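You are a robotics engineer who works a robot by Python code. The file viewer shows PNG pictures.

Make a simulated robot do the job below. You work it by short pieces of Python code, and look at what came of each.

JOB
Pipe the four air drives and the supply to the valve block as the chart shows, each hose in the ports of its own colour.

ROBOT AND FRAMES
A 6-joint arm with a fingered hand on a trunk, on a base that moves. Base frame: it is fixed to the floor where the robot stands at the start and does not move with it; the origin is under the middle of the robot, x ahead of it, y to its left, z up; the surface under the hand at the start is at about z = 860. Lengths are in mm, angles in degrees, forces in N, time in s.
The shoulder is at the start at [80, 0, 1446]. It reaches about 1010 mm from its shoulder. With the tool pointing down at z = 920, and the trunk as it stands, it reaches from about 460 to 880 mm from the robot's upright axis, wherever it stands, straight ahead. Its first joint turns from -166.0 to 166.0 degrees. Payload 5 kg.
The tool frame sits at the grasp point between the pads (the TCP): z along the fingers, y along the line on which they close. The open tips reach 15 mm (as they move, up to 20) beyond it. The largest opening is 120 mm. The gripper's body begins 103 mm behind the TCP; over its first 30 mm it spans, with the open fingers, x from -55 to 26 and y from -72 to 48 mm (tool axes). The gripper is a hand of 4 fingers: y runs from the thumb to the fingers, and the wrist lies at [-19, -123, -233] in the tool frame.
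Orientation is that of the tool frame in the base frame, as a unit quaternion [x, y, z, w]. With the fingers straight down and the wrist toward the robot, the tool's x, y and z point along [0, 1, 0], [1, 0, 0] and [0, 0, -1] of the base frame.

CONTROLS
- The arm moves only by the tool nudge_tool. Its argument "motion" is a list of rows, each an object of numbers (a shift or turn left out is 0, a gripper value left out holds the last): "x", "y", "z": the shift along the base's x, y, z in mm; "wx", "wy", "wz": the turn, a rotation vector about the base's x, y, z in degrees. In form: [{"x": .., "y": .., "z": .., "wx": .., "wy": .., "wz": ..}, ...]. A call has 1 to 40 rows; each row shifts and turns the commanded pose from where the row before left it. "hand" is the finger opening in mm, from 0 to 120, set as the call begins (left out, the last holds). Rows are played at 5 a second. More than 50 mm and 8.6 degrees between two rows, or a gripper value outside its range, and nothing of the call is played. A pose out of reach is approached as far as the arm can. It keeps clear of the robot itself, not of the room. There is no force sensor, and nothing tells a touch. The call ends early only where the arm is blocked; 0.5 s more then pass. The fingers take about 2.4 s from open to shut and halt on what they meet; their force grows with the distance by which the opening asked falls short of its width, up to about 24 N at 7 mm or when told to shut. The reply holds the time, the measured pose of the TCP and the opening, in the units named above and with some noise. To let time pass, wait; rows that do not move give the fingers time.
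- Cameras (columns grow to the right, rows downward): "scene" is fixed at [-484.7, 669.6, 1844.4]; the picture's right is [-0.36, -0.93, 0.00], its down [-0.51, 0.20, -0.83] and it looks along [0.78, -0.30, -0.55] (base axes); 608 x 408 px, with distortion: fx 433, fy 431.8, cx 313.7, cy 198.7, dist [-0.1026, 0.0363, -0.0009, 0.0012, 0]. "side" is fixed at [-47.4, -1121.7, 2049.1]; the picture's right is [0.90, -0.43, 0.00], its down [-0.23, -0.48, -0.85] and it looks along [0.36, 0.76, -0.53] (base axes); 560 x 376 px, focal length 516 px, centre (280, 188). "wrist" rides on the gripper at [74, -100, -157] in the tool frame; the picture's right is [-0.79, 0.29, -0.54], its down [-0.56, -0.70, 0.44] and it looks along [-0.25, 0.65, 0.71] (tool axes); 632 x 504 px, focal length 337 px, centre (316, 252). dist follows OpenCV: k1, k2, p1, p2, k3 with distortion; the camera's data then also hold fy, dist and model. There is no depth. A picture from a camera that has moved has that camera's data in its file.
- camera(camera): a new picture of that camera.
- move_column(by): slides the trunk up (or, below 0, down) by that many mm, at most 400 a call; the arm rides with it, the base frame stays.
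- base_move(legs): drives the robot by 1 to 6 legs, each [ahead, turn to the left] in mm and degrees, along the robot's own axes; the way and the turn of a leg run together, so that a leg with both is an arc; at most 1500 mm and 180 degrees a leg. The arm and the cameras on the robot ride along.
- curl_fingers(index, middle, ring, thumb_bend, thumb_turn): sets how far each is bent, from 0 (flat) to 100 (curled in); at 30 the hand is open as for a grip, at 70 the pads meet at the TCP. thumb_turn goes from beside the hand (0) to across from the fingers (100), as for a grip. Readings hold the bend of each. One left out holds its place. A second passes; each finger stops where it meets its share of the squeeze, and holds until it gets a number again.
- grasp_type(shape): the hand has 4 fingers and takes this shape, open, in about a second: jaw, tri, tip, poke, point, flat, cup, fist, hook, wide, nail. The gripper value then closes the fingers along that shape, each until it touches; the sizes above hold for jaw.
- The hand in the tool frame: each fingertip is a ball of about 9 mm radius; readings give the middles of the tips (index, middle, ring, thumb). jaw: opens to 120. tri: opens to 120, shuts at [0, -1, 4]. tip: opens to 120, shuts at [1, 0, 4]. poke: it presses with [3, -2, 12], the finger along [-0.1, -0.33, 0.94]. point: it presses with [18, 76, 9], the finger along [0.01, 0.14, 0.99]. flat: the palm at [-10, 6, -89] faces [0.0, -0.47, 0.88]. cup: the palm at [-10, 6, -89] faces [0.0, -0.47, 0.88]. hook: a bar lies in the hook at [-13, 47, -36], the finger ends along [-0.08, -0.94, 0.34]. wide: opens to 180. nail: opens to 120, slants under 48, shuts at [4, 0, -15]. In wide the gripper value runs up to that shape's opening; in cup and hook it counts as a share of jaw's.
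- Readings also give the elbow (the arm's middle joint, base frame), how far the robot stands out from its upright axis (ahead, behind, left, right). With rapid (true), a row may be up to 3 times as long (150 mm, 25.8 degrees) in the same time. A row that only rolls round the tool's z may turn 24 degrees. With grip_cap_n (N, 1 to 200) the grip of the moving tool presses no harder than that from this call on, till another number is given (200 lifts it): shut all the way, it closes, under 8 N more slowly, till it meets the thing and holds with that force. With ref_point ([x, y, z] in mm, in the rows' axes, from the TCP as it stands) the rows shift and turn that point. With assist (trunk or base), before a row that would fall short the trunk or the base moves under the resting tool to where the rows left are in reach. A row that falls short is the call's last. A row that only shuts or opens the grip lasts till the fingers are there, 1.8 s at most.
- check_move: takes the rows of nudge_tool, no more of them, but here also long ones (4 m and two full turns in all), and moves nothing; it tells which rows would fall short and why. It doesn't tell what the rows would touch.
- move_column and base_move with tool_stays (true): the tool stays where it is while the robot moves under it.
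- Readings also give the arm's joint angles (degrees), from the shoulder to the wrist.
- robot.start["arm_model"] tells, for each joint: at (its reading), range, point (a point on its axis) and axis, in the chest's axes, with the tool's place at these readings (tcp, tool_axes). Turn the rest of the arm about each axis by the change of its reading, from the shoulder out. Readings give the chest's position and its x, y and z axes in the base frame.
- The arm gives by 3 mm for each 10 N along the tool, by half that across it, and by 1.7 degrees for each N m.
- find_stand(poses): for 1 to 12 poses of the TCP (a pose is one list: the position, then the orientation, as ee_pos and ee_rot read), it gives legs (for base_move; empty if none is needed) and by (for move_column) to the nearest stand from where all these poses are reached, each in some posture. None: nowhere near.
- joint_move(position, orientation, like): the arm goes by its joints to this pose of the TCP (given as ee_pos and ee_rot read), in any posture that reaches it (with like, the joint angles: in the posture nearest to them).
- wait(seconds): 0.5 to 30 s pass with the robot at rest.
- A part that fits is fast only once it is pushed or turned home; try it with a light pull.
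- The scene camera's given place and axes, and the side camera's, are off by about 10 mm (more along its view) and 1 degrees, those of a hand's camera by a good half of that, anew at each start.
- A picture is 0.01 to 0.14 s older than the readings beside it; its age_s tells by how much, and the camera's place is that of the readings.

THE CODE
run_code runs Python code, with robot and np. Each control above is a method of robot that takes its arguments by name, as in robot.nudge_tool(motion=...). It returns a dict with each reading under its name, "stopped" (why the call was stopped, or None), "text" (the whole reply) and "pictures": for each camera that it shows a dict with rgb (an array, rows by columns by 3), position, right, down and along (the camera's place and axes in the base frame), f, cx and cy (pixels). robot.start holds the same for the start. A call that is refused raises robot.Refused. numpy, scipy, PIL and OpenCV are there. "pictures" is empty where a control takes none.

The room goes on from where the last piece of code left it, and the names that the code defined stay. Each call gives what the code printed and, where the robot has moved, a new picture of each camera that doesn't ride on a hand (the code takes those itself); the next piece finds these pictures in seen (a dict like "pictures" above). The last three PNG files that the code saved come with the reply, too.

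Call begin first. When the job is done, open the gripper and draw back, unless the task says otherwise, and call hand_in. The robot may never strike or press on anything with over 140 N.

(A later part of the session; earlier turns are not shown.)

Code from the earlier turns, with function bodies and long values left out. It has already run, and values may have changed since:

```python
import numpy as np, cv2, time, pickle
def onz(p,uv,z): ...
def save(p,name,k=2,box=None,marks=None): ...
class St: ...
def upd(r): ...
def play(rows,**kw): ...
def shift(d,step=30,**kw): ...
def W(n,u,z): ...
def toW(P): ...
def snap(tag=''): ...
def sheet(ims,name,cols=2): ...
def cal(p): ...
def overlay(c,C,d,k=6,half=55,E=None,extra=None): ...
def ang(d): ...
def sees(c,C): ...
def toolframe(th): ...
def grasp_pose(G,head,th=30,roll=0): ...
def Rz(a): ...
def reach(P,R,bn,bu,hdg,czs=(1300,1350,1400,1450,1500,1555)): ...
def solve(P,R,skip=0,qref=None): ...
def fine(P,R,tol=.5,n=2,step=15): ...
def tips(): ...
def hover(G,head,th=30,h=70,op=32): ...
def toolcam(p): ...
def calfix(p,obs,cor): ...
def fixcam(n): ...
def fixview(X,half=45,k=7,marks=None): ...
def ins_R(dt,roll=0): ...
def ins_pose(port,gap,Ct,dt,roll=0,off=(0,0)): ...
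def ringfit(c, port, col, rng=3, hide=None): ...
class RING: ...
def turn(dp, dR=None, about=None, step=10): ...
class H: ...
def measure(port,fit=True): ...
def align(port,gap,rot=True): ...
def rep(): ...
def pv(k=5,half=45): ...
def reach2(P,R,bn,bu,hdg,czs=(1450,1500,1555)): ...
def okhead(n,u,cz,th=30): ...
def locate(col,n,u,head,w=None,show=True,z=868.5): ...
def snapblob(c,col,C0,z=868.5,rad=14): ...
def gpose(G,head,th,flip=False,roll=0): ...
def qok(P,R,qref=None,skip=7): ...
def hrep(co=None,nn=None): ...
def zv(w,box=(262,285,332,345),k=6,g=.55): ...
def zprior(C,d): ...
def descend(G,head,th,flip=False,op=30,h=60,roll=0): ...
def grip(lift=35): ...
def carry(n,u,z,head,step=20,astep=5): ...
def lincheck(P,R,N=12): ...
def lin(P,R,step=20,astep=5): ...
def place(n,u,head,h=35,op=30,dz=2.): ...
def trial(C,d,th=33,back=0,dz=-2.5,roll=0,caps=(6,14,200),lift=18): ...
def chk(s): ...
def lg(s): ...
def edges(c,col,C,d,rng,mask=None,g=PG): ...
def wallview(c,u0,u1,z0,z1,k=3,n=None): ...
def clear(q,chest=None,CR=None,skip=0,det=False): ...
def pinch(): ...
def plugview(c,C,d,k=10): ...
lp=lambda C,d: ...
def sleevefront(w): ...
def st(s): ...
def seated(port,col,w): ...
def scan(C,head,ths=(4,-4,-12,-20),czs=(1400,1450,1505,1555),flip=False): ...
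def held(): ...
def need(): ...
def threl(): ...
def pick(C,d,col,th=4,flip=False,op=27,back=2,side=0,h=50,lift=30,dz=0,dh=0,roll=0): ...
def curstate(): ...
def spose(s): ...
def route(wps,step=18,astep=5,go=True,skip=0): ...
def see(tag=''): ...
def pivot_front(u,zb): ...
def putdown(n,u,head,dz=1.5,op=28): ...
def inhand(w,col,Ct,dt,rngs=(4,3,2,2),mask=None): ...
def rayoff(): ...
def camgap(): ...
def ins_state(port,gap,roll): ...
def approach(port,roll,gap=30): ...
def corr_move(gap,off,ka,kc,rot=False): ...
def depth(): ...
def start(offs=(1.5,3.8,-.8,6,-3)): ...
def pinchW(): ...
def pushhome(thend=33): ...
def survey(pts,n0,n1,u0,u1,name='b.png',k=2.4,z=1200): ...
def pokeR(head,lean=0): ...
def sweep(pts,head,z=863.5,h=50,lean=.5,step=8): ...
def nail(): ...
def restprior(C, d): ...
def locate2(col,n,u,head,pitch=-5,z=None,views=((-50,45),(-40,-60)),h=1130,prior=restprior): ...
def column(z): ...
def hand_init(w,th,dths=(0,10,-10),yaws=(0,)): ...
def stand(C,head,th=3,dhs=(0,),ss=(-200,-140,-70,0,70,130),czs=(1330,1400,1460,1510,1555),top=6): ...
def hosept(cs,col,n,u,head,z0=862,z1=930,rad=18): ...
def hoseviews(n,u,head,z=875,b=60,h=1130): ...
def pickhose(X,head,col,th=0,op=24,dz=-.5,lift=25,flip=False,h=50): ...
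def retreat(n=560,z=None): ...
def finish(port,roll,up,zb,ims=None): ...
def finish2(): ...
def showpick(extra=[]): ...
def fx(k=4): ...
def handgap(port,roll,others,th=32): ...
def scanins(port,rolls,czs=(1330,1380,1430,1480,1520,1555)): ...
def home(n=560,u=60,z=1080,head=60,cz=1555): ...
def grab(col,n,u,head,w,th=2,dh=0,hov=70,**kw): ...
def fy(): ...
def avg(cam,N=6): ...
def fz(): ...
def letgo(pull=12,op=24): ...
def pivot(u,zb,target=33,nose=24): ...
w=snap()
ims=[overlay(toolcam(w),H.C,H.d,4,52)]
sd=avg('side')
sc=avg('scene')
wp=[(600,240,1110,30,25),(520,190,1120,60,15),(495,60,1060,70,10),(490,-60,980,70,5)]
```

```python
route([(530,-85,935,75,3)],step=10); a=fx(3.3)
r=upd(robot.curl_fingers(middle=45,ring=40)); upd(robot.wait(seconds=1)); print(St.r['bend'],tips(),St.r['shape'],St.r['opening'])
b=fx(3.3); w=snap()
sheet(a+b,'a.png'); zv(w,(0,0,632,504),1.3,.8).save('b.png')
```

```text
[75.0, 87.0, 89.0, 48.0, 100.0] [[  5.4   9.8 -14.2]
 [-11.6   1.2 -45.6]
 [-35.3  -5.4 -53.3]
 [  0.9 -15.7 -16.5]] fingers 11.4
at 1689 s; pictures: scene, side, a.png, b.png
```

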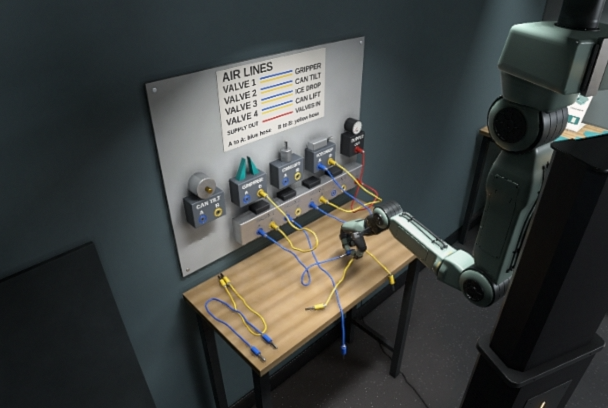

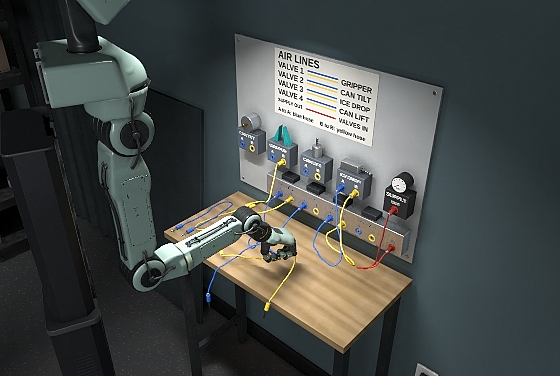

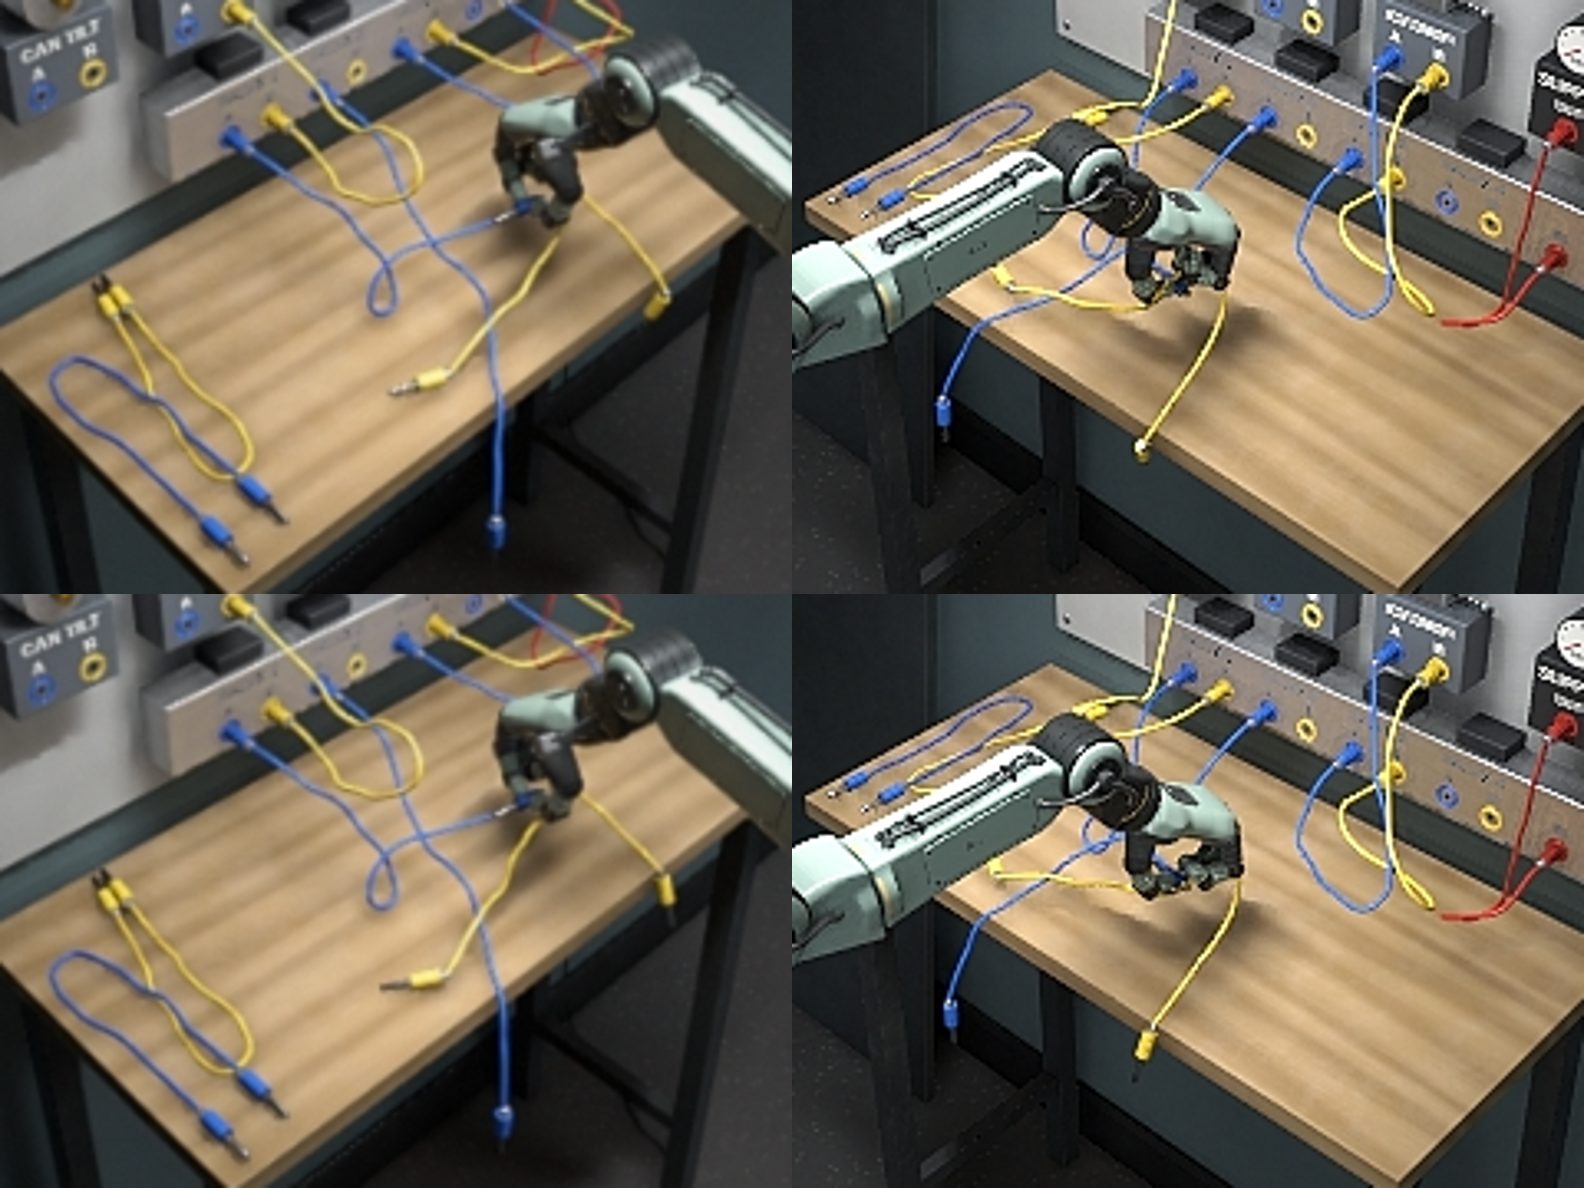

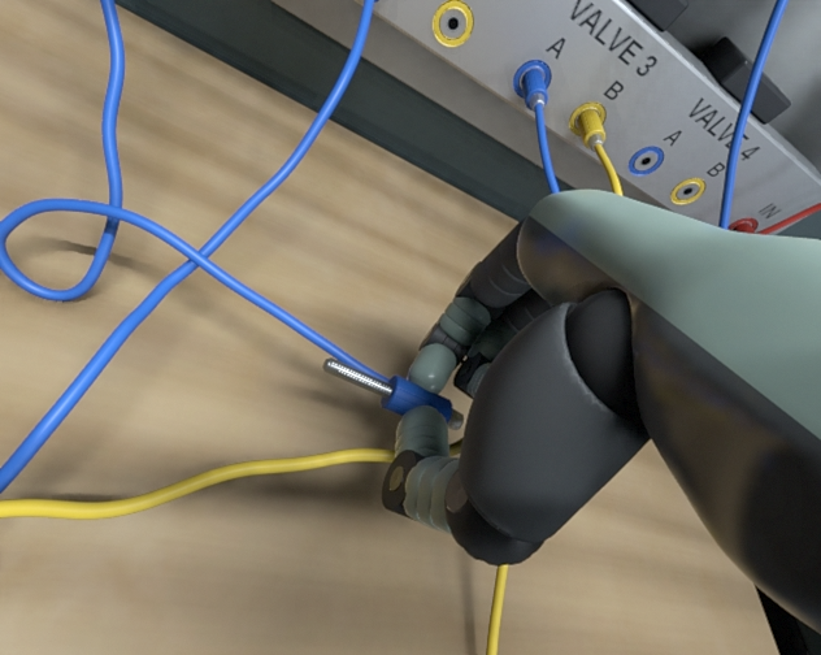

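```python
route([(568,-80,935,72,3)],step=8)
for k in range(2):
    r=upd(robot.curl_fingers(middle=35,ring=30)); upd(robot.wait(seconds=1)); print(St.r['bend'],tips().ravel()); print(r['text'][:400])
b=fx(3.3); w=snap()
sheet(b,'a.png'); zv(w,(0,0,632,504),1.3,.8).save('b.png')
```

```text
[73.0, 74.0, 77.0, 50.0, 100.0] [  5.2  13.8 -11.6 -13.7  18.1 -22.1 -34.9   8.1 -30.9   1.2 -10.  -15.4]
t: 1692.9
ee_pos: [553.9, 148.2, 919.6]
ee_rot: [0.677, 0.736, 0.025, -0.012]
opening: 11.4
shape: fingers
bend: [75.0, 76.0, 78.0, 48.0, 100.0]
fingertips: [[5.4, 9.8, -14.2], [-12.9, 15.0, -24.3], [-35.3, 6.1, -31.5], [0.9, -15.7, -16.5]]
joint angles: [-17.1, -2.3, 0.0, 99.3, -6.2, -59.2, 14.7]
elbow: [97.6, 6.0, 1142.1]
trunk travel left (down, up): [-832.0, 8.0]
robot x, y, heading: [-0.3, 0.
[73.0, 54.0, 60.0, 50.0, 100.0] [  2.5  14.5 -11.  -13.   41.4  -7.4 -34.8  33.6 -15.    0.2  -9.6 -15.8]
t: 1695.1
ee_pos: [553.9, 148.2, 919.6]
ee_rot: [0.677, 0.736, 0.025, -0.012]
opening: 9.5
shape: fingers
bend: [73.0, 55.0, 62.0, 50.0, 100.0]
fingertips: [[2.5, 14.5, -11.0], [-12.3, 40.5, -8.7], [-35.1, 31.0, -15.3], [0.2, -9.6, -15.8]]
joint angles: [-17.1, -2.3, 0.0, 99.3, -6.2, -59.2, 14.7]
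elbow: [97.6, 6.0, 1142.1]
trunk travel left (down, up): [-832.0, 8.0]
robot x, y, heading: [-0.3, 0.6
at 1697 s; pictures: scene, side, a.png, b.png
```

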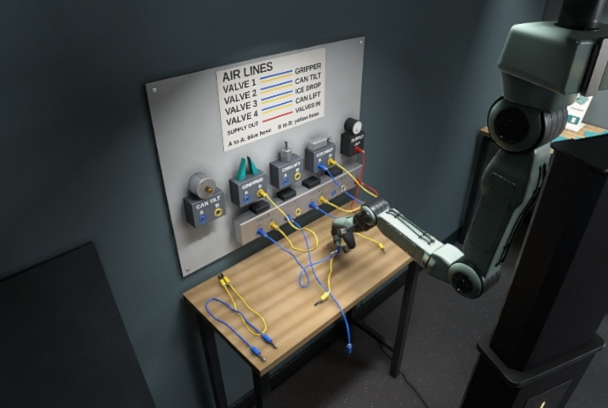

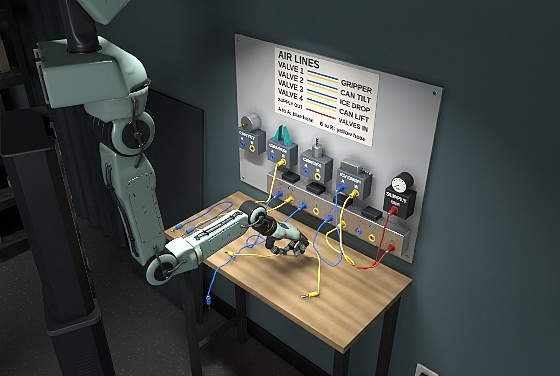

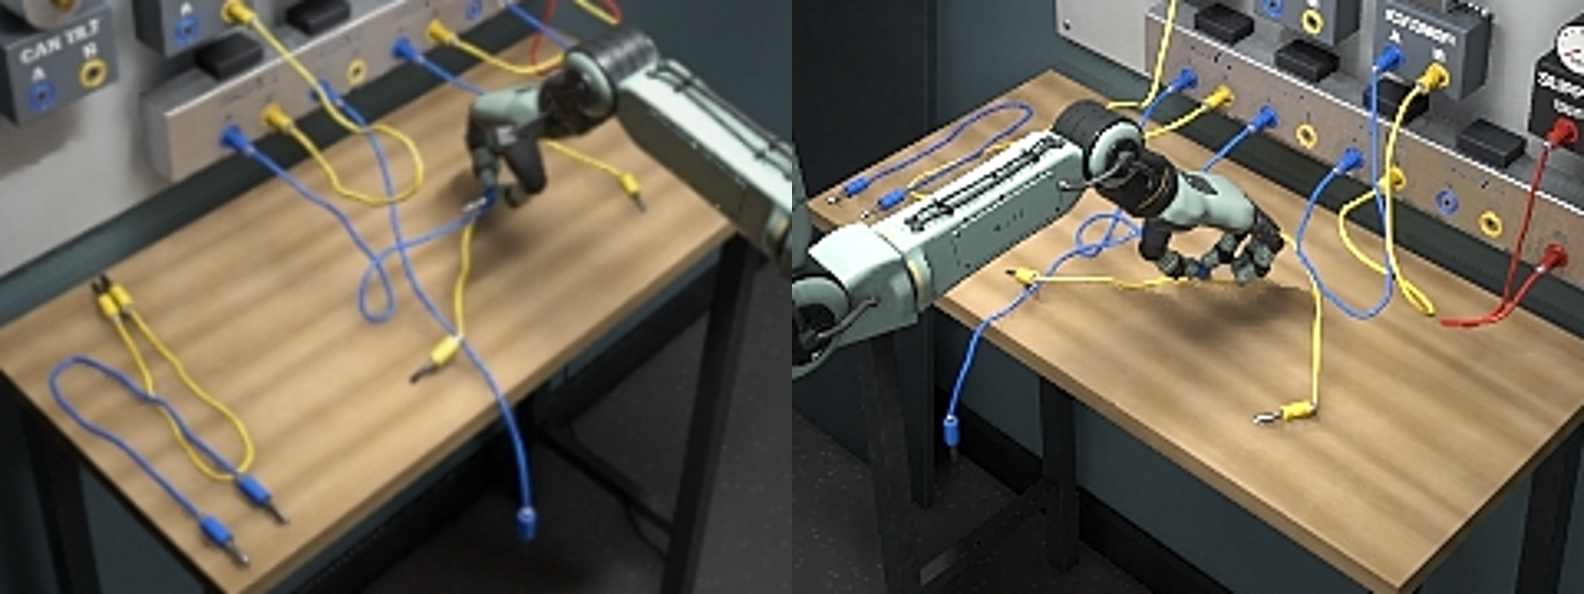

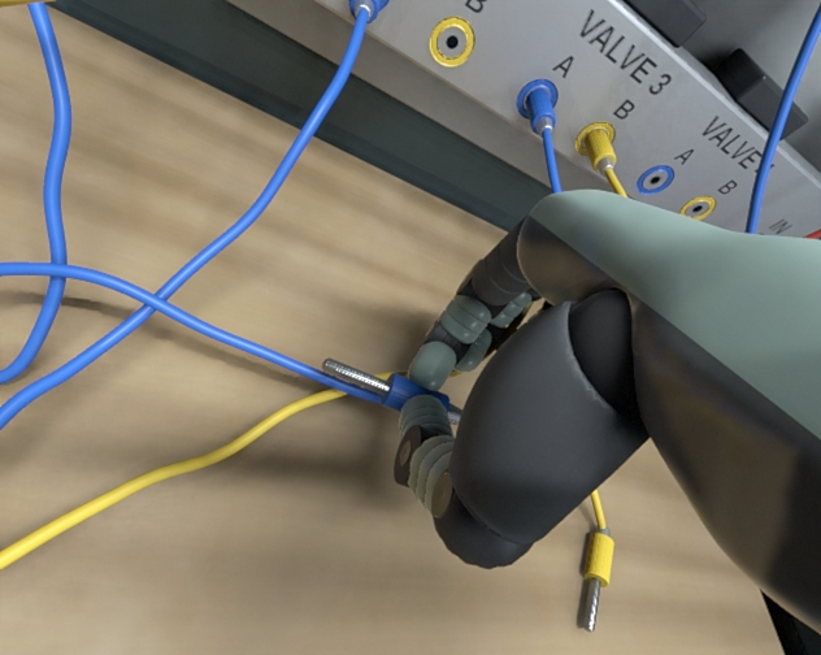

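```python
for k in range(4):
    r=upd(robot.curl_fingers(middle=62,ring=8)); upd(robot.wait(seconds=.5)); print(St.r['bend'],tips()[[0,3]].ravel())
    if St.r['bend'][2]<14: break
b=fx(3.3); w=snap()
sheet(b,'a.png'); zv(w,(0,0,632,504),1.3,.8).save('b.png')
```

```text
[73.0, 65.0, 35.0, 50.0, 100.0] [  2.5  14.5 -11.    0.2  -9.6 -15.8]
[73.0, 62.0, 24.0, 50.0, 100.0] [  2.5  14.5 -11.    0.2  -9.6 -15.8]
[73.0, 62.0, 18.0, 50.0, 100.0] [  2.5  14.5 -11.    0.2  -9.6 -15.8]
[73.0, 62.0, 11.0, 50.0, 100.0] [  2.5  14.5 -11.    0.2  -9.6 -15.8]
at 1705 s; pictures: scene, side, a.png, b.png
```

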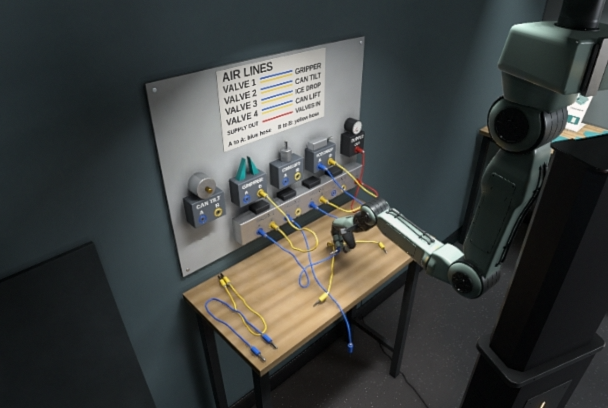

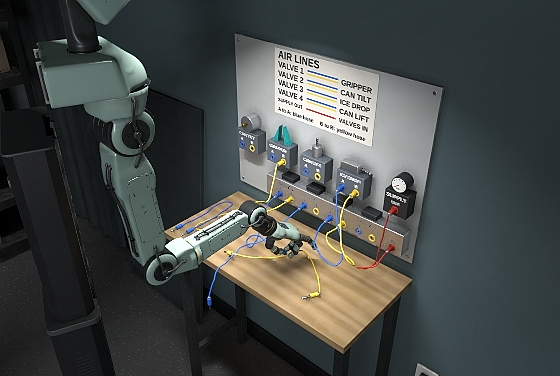

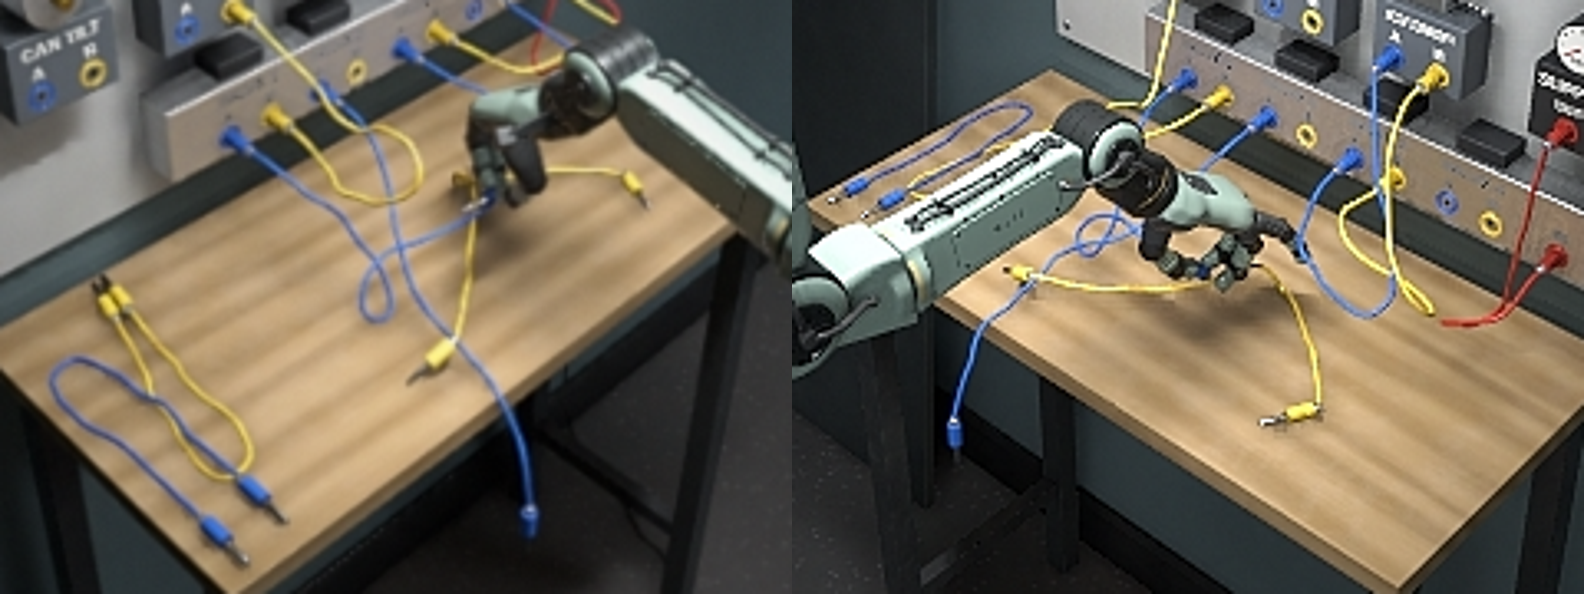

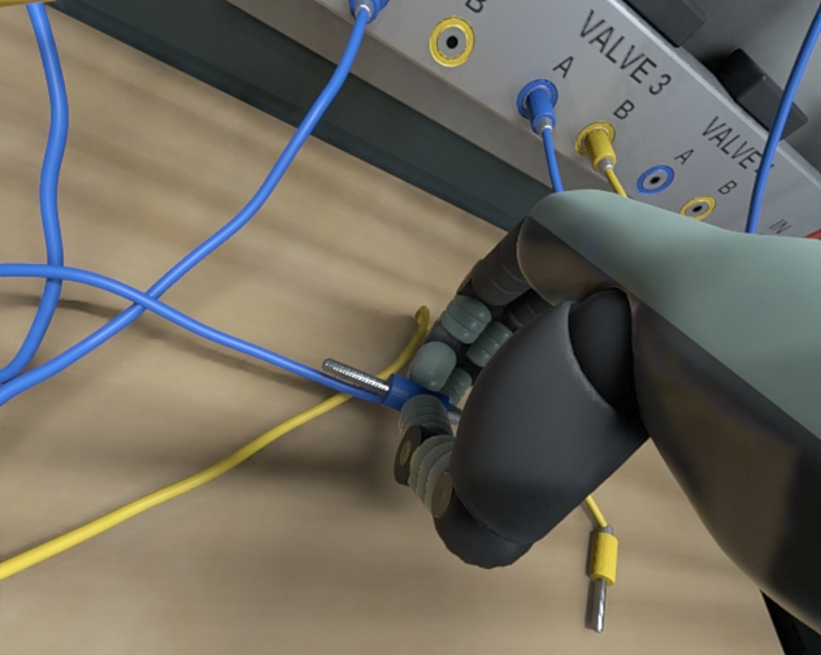

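```python
route([(510,-55,960,72,3),(490,-20,1000,75,8)],step=10); a=fx(3.3); w=snap()
sheet(a,'a.png'); zv(w,(0,0,632,504),1.3,.8).save('b.png')
```

```text
at 1708 s; pictures: scene, side, a.png, b.png
```

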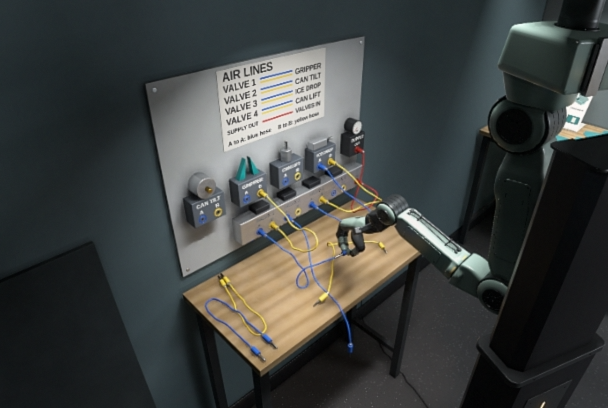

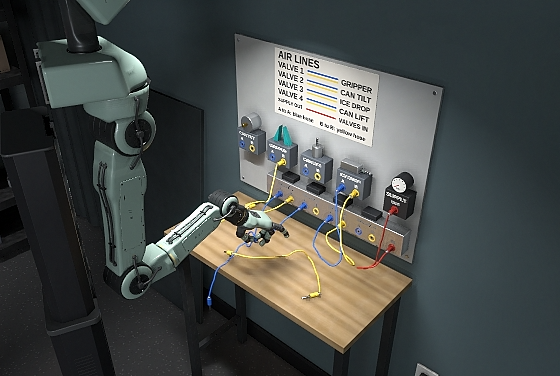

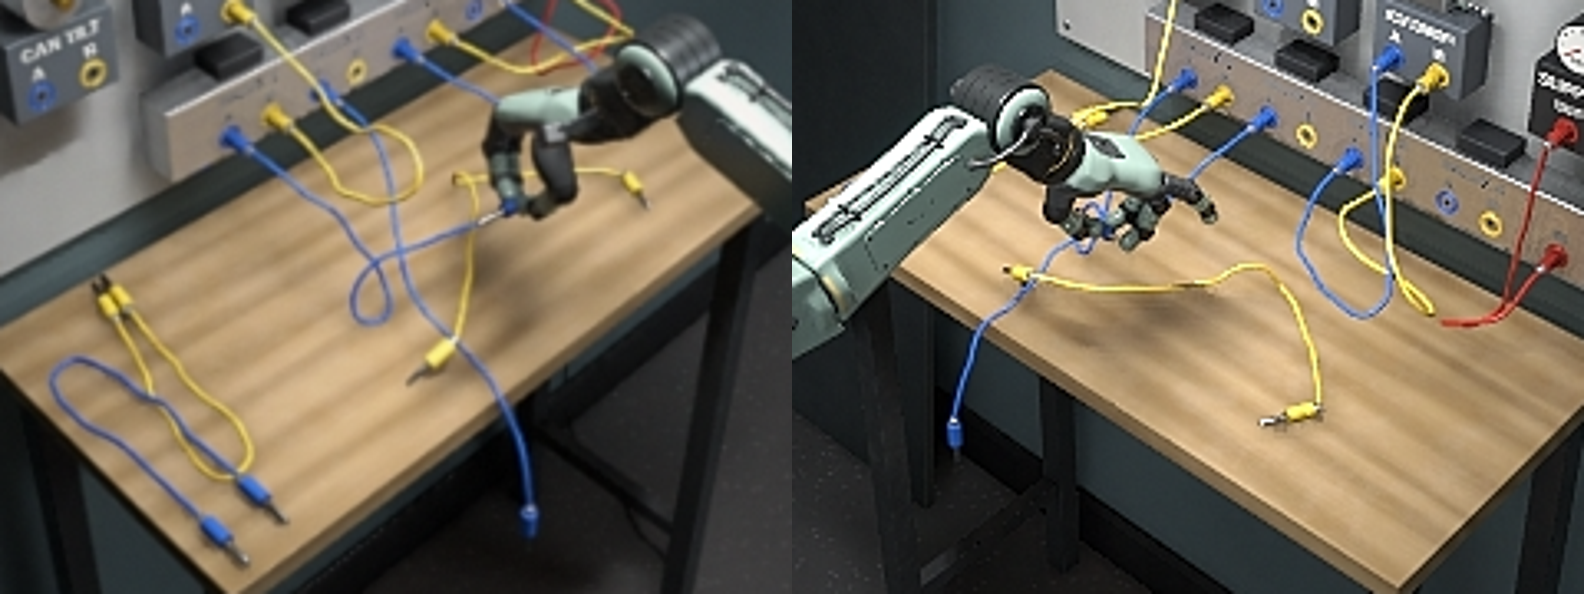

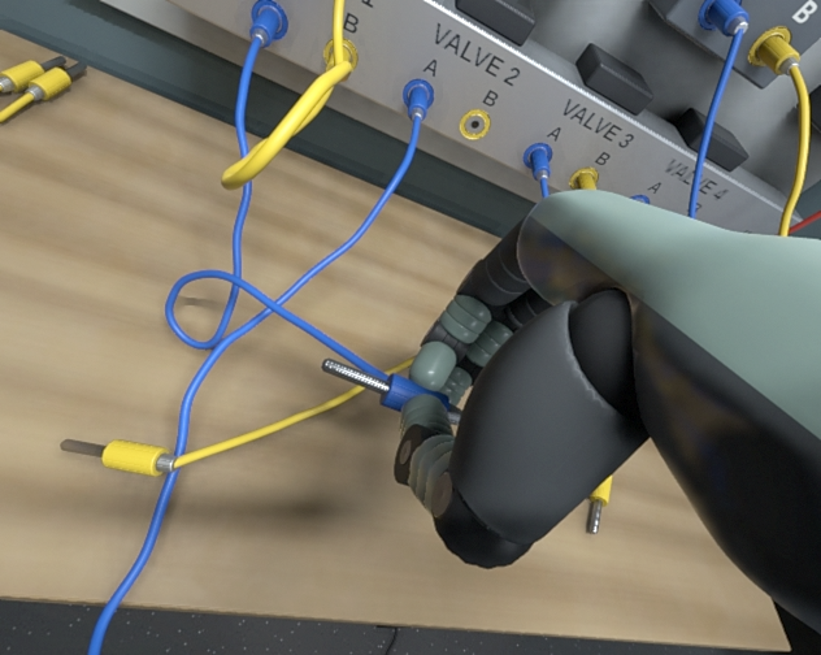

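```python
print(tips())
wp=[(475,110,990,90,8),(485,200,960,100,5),(505,215,905,100,3)]
print(route(wp,go=False)); route(wp,step=12); w0=snap()
for k in range(8):
    upd(robot.curl_fingers(middle=100,ring=100))
    if min(St.r['bend'][1:3])>96: break
print(St.r['bend'],tips().ravel()); w1=snap()
play([{}],hand=0); upd(robot.wait(seconds=1)); print(St.r['shape'],St.r['bend'],tips().ravel()); w2=snap()
sheet([zv(x,(0,0,632,504),1,.8) for x in (w0,w1,w2)],'a.png',3)
```

```text
[[  2.5  14.5 -11. ]
 [-15.2  22.4   4.8]
 [-39.5 102.1 -15.7]
 [  0.2  -9.6 -15.8]]
(np.float64(27.1), array([489.,  -3., 997.,  77.,   8.,   0.]), array([-25., -13.,   0., 120.,  -4., -68.,  19.]))
[73.0, 71.0, 100.0, 50.0, 100.0] [  5.   13.3 -12.2 -14.7  10.1  -0.3 -31.3 -12.4 -74.4   2.7  -9.4 -16.1]
nail [73.0, 100.0, 100.0, 57.0, 100.0] [  6.1  15.9 -11.1 -11.2  -3.8 -66.5 -32.7  -5.1 -77.8   1.1  -9.5 -13.5]
at 1725 s; pictures: scene, side, a.png
```

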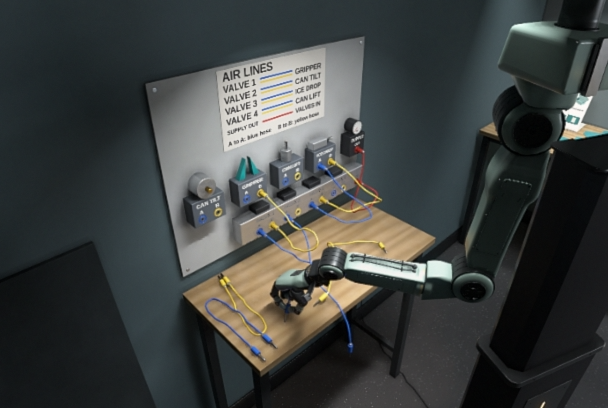

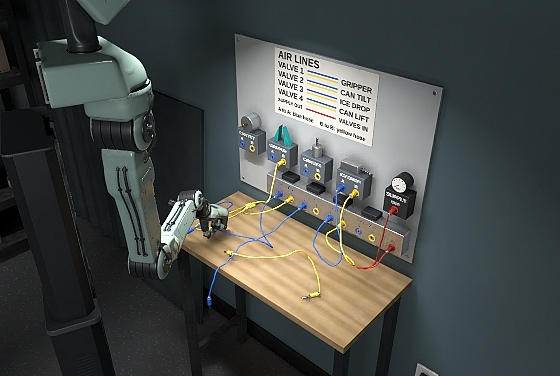

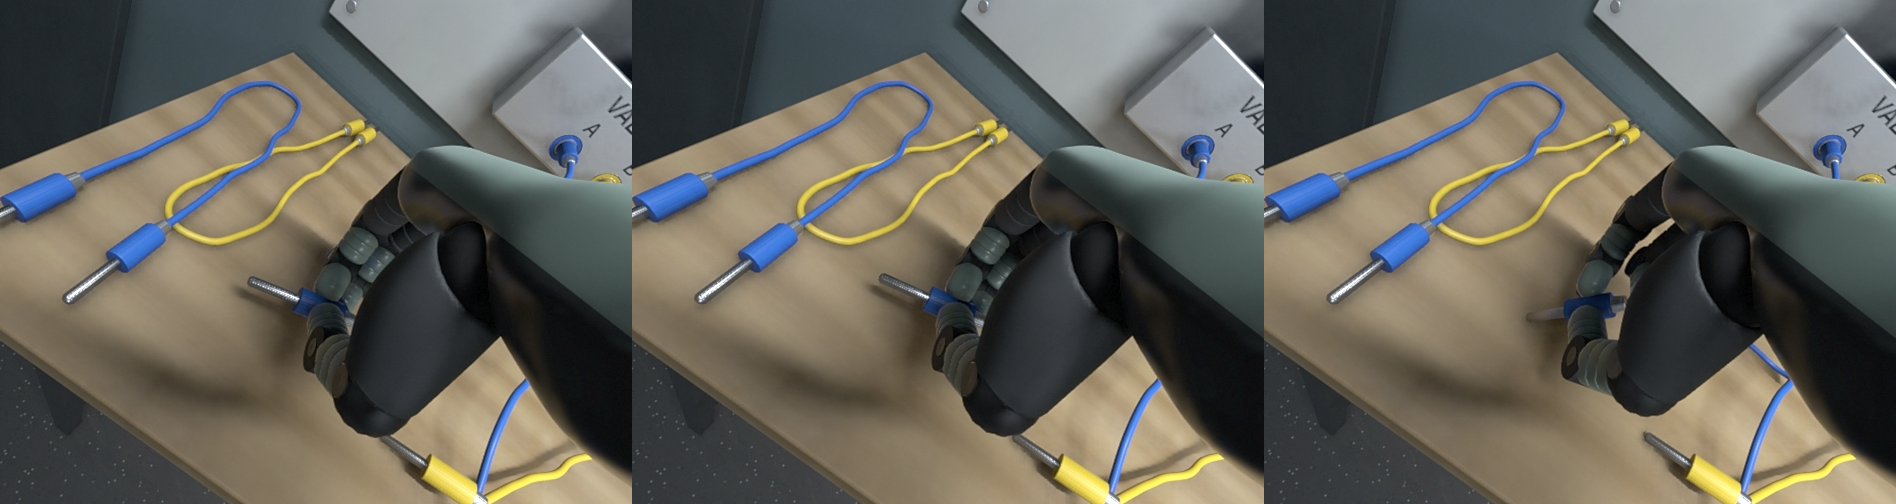

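```python
route([(505,215,893,100,3),(510,190,874,100,3)],step=4); w0=snap()
play([{}],hand=27); upd(robot.wait(seconds=.8)); w1=snap(); shift([0,0,45],step=12); shift(W(0,-10,30),step=15); w2=snap()
sheet([zv(x,(0,0,632,504),1,.8) for x in (w0,w1,w2)],'a.png',3)
```

```text
at 1734 s; pictures: scene, side, a.png
```

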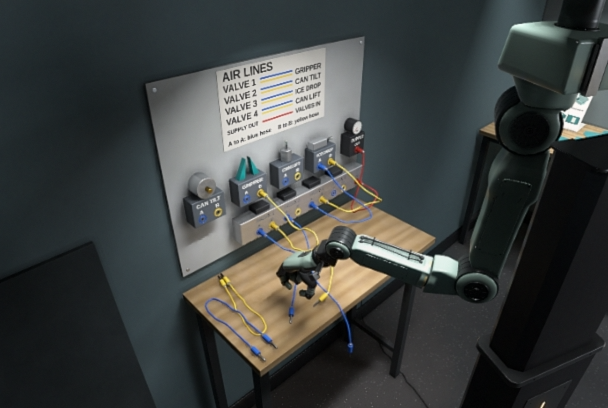

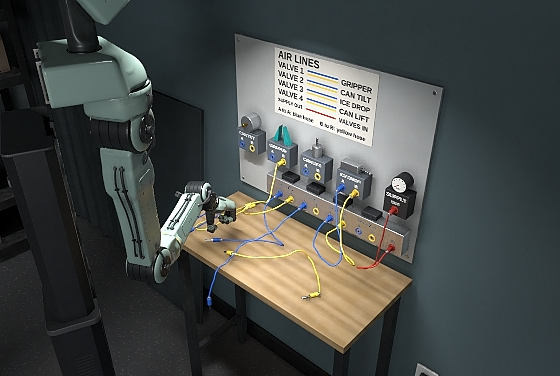

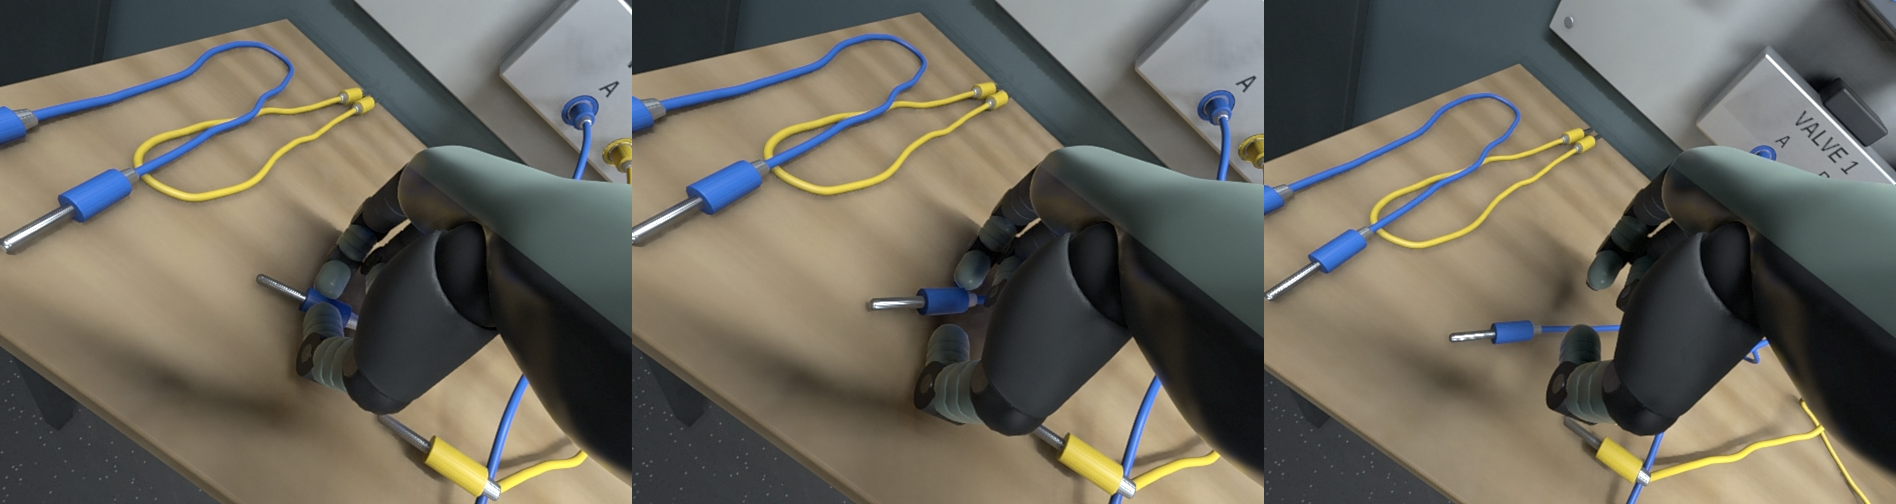

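```python
upd(robot.grasp_type(shape='nail')); play([{}],hand=27,grip_cap_n=200); upd(robot.wait(seconds=1.5)); print(St.r['bend'],tips().ravel())
c=cal(w2); X=toW(onz(c,(1513-1264,332),868)); X2=toW(onz(c,(1453-1264,338),864)); h0=np.degrees(np.arctan2(X2[1]-X[1],X2[0]-X[0])); print(X,h0)
w=snap()
grab('b',X[0],X[1],h0,w,hov=55)
```

```text
[71.0, 93.0, 95.0, 48.0, 100.0] [  3.7  22.  -15.2 -11.   -4.8 -55.9 -32.5  -7.7 -64.4   3.8 -23.8 -16. ]
[511.04 197.55 868.  ] 132.79718388215622
plug [511.06 198.58 867.62] [134.07  -0.27] cost 0.24 [86]
[511.   198.5  867.86] [133.75  -1.1 ] cost 0.22 [86, 86]
at [ 0.34  0.43 -0.21]
in hand: th 3.1 yawoff 0.2 ahead 1.2 low 3.0 cost 0.18 [63]
[513.11 197.75 894.19 134.01   1.76   0.13]
at 1751 s; pictures: scene, side, a.png
```

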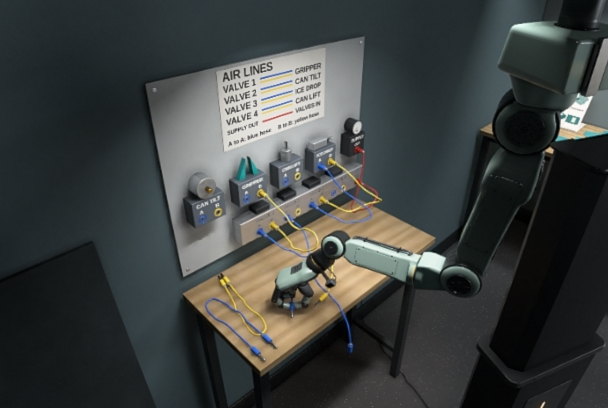

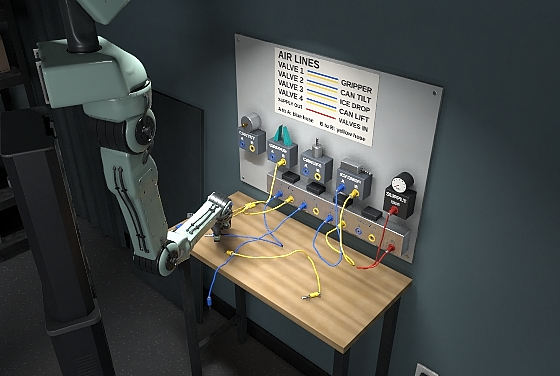

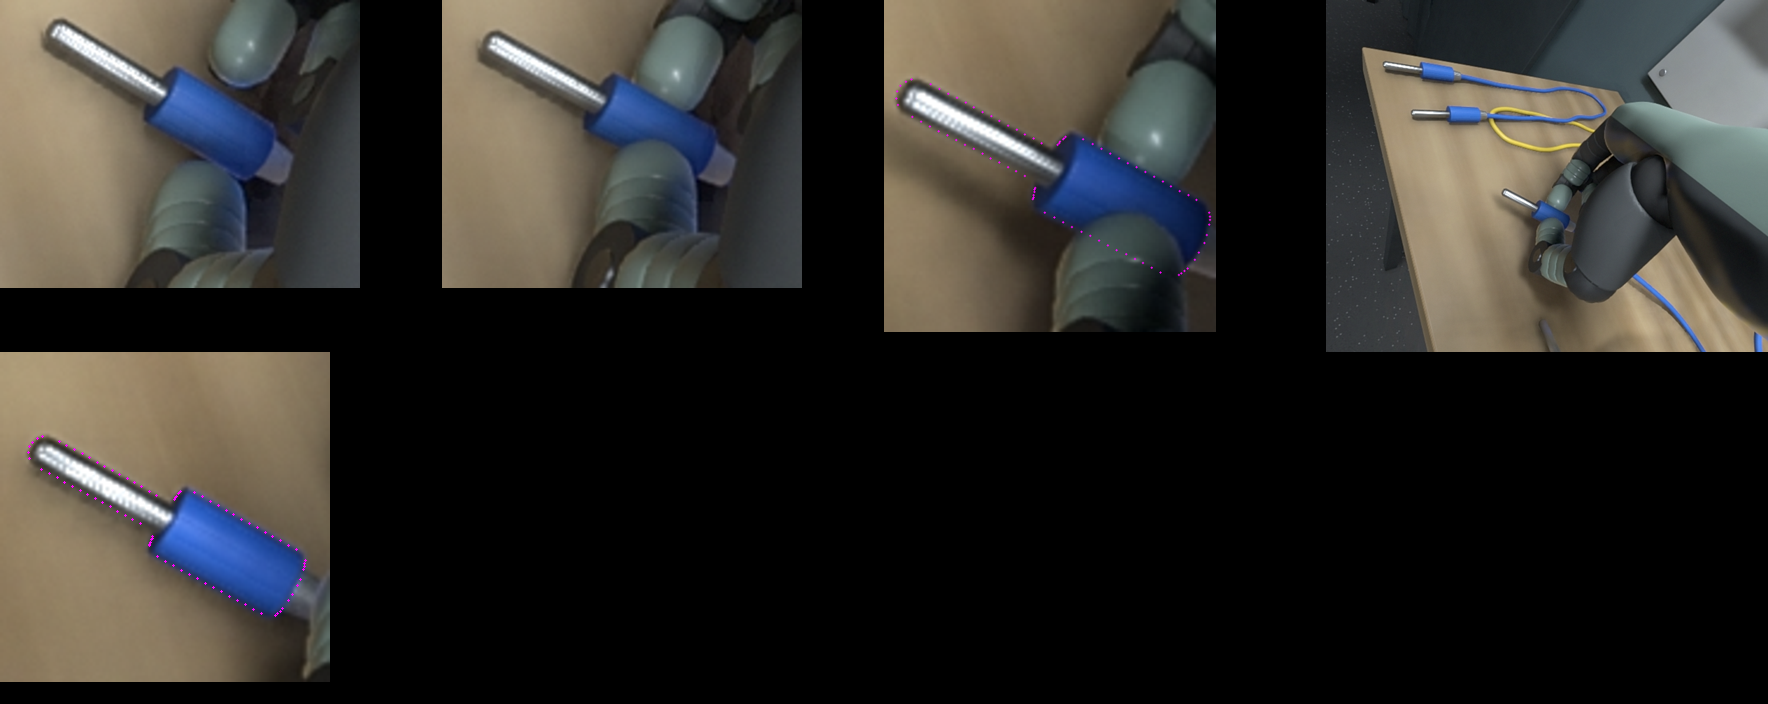

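```python
wp=[(520,240,980,100,15),(570,255,1070,40,30),(680,245,1085,0,30)]
route(wp[:2],step=12); a=fx(3.3); route(wp[2:],step=14); w=snap(); need(); hand_init(w,3); b=fx(3.3); sheet(a+b,'a.png')
```

```text
in hand: th 1.5 yawoff 2.7 ahead 1.5 low 3.1 cost 0.32 [63]
at 1758 s; pictures: scene, side, a.png
```

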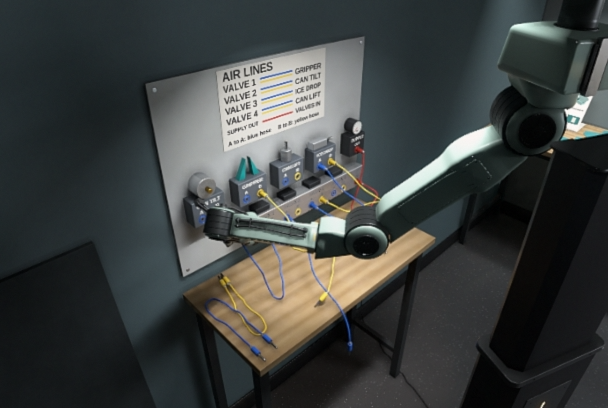

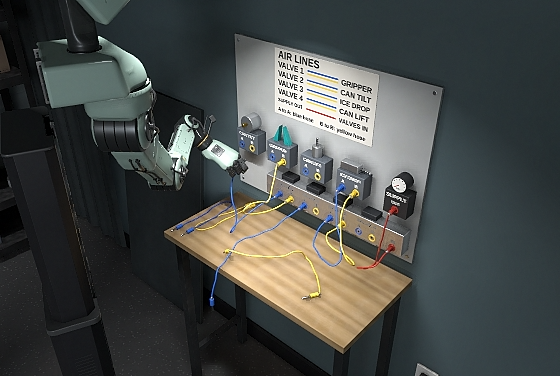

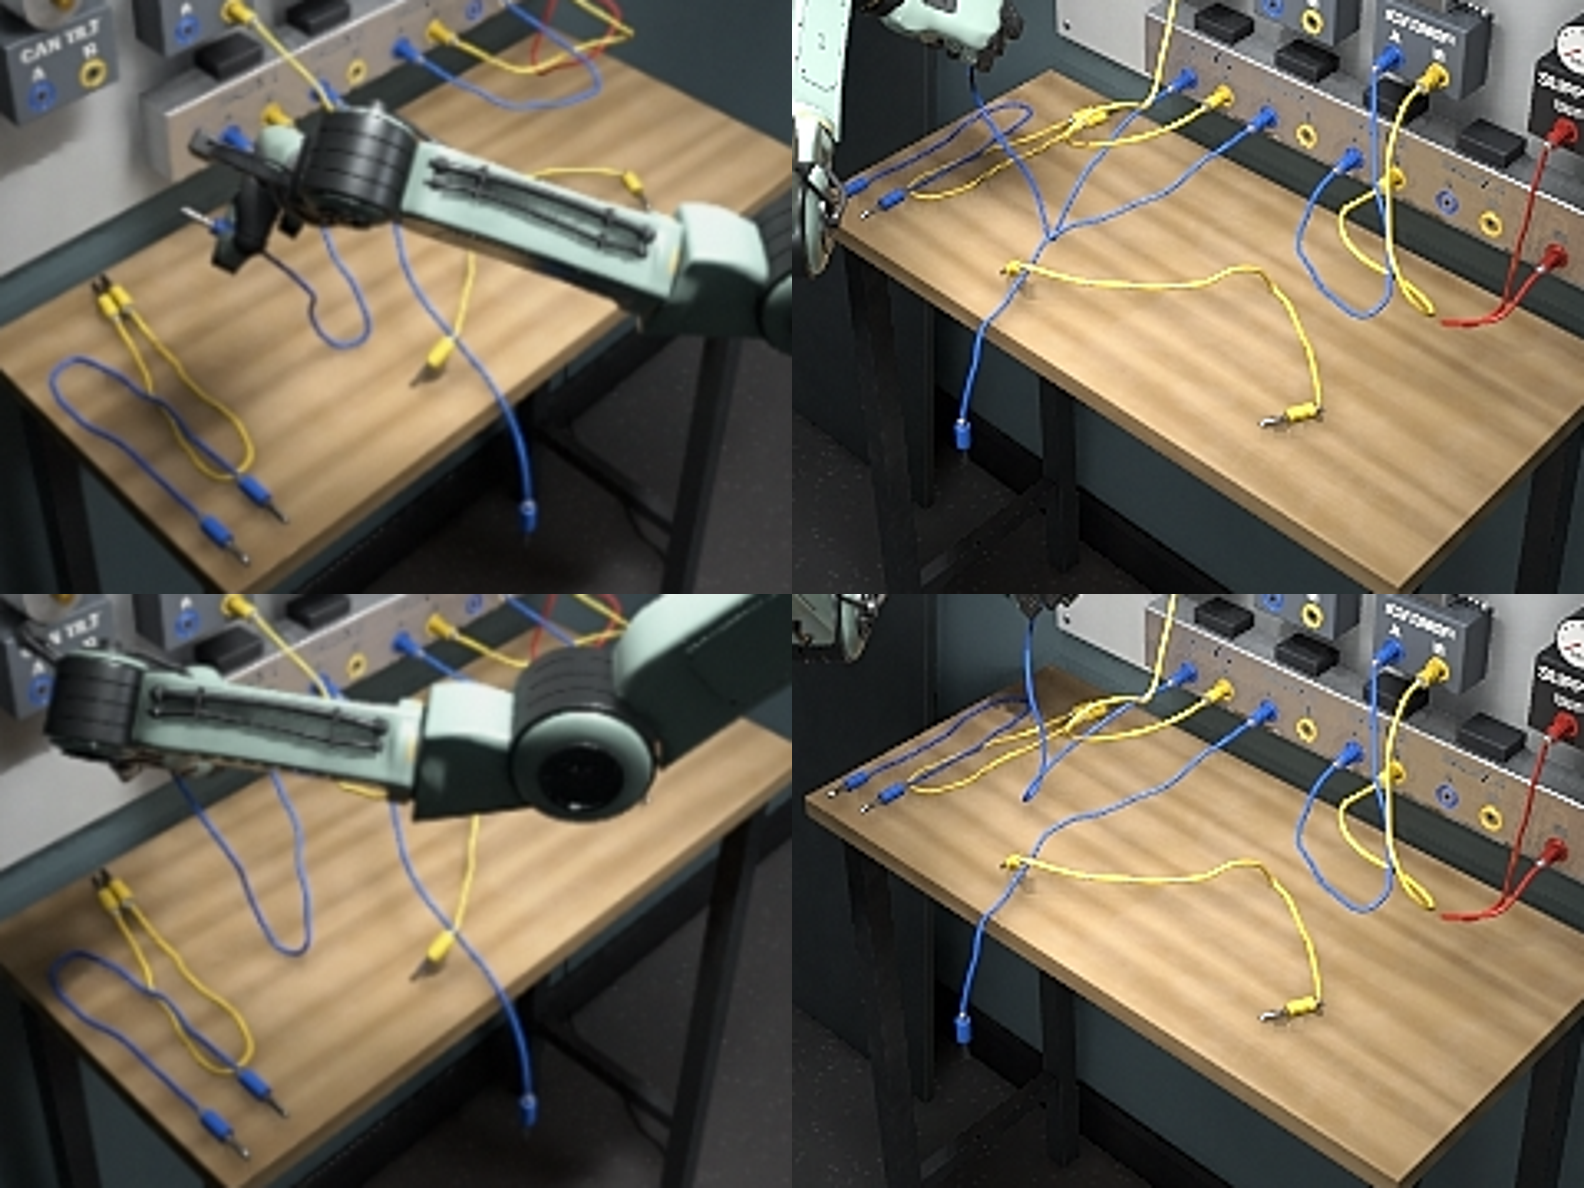

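```python
ims=[pivot(245,1115.2,target=35)]
route([(690,200,1140,0,40,-12)],step=14)
ims.append(approach('gripA',-18)); ims.append(zv(snap(),(100,150,500,504),1.2,.8)); sheet(ims,'b.png',3)
finish2()
```

```text
in hand: th 32.3 yawoff 2.8 ahead 2.3 low 2.6 cost 0.30 [67]
front in hand: th 26.0 yawoff 0.7 ahead 2.3 low 5.5 cost 0.47 [69]
off 1.5 th 24.3 e [-3.34 -0.62 -1.12] along 1.2 clear 1 depth 4.9 pushed 0.7 turned 2.4
a [-25.38   3.61   4.4 ] clr 3; 5 [-20.99   2.87   4.69] clr -1; 5 [-17.21   1.54   5.6 ] clr -6; 3.5 [-14.48   0.9    5.18] clr -8; last [-14.09   1.02   5.17] clr -9; extra 13.538747860284737
at 1790 s; pictures: scene, side, b.png, a.png
```

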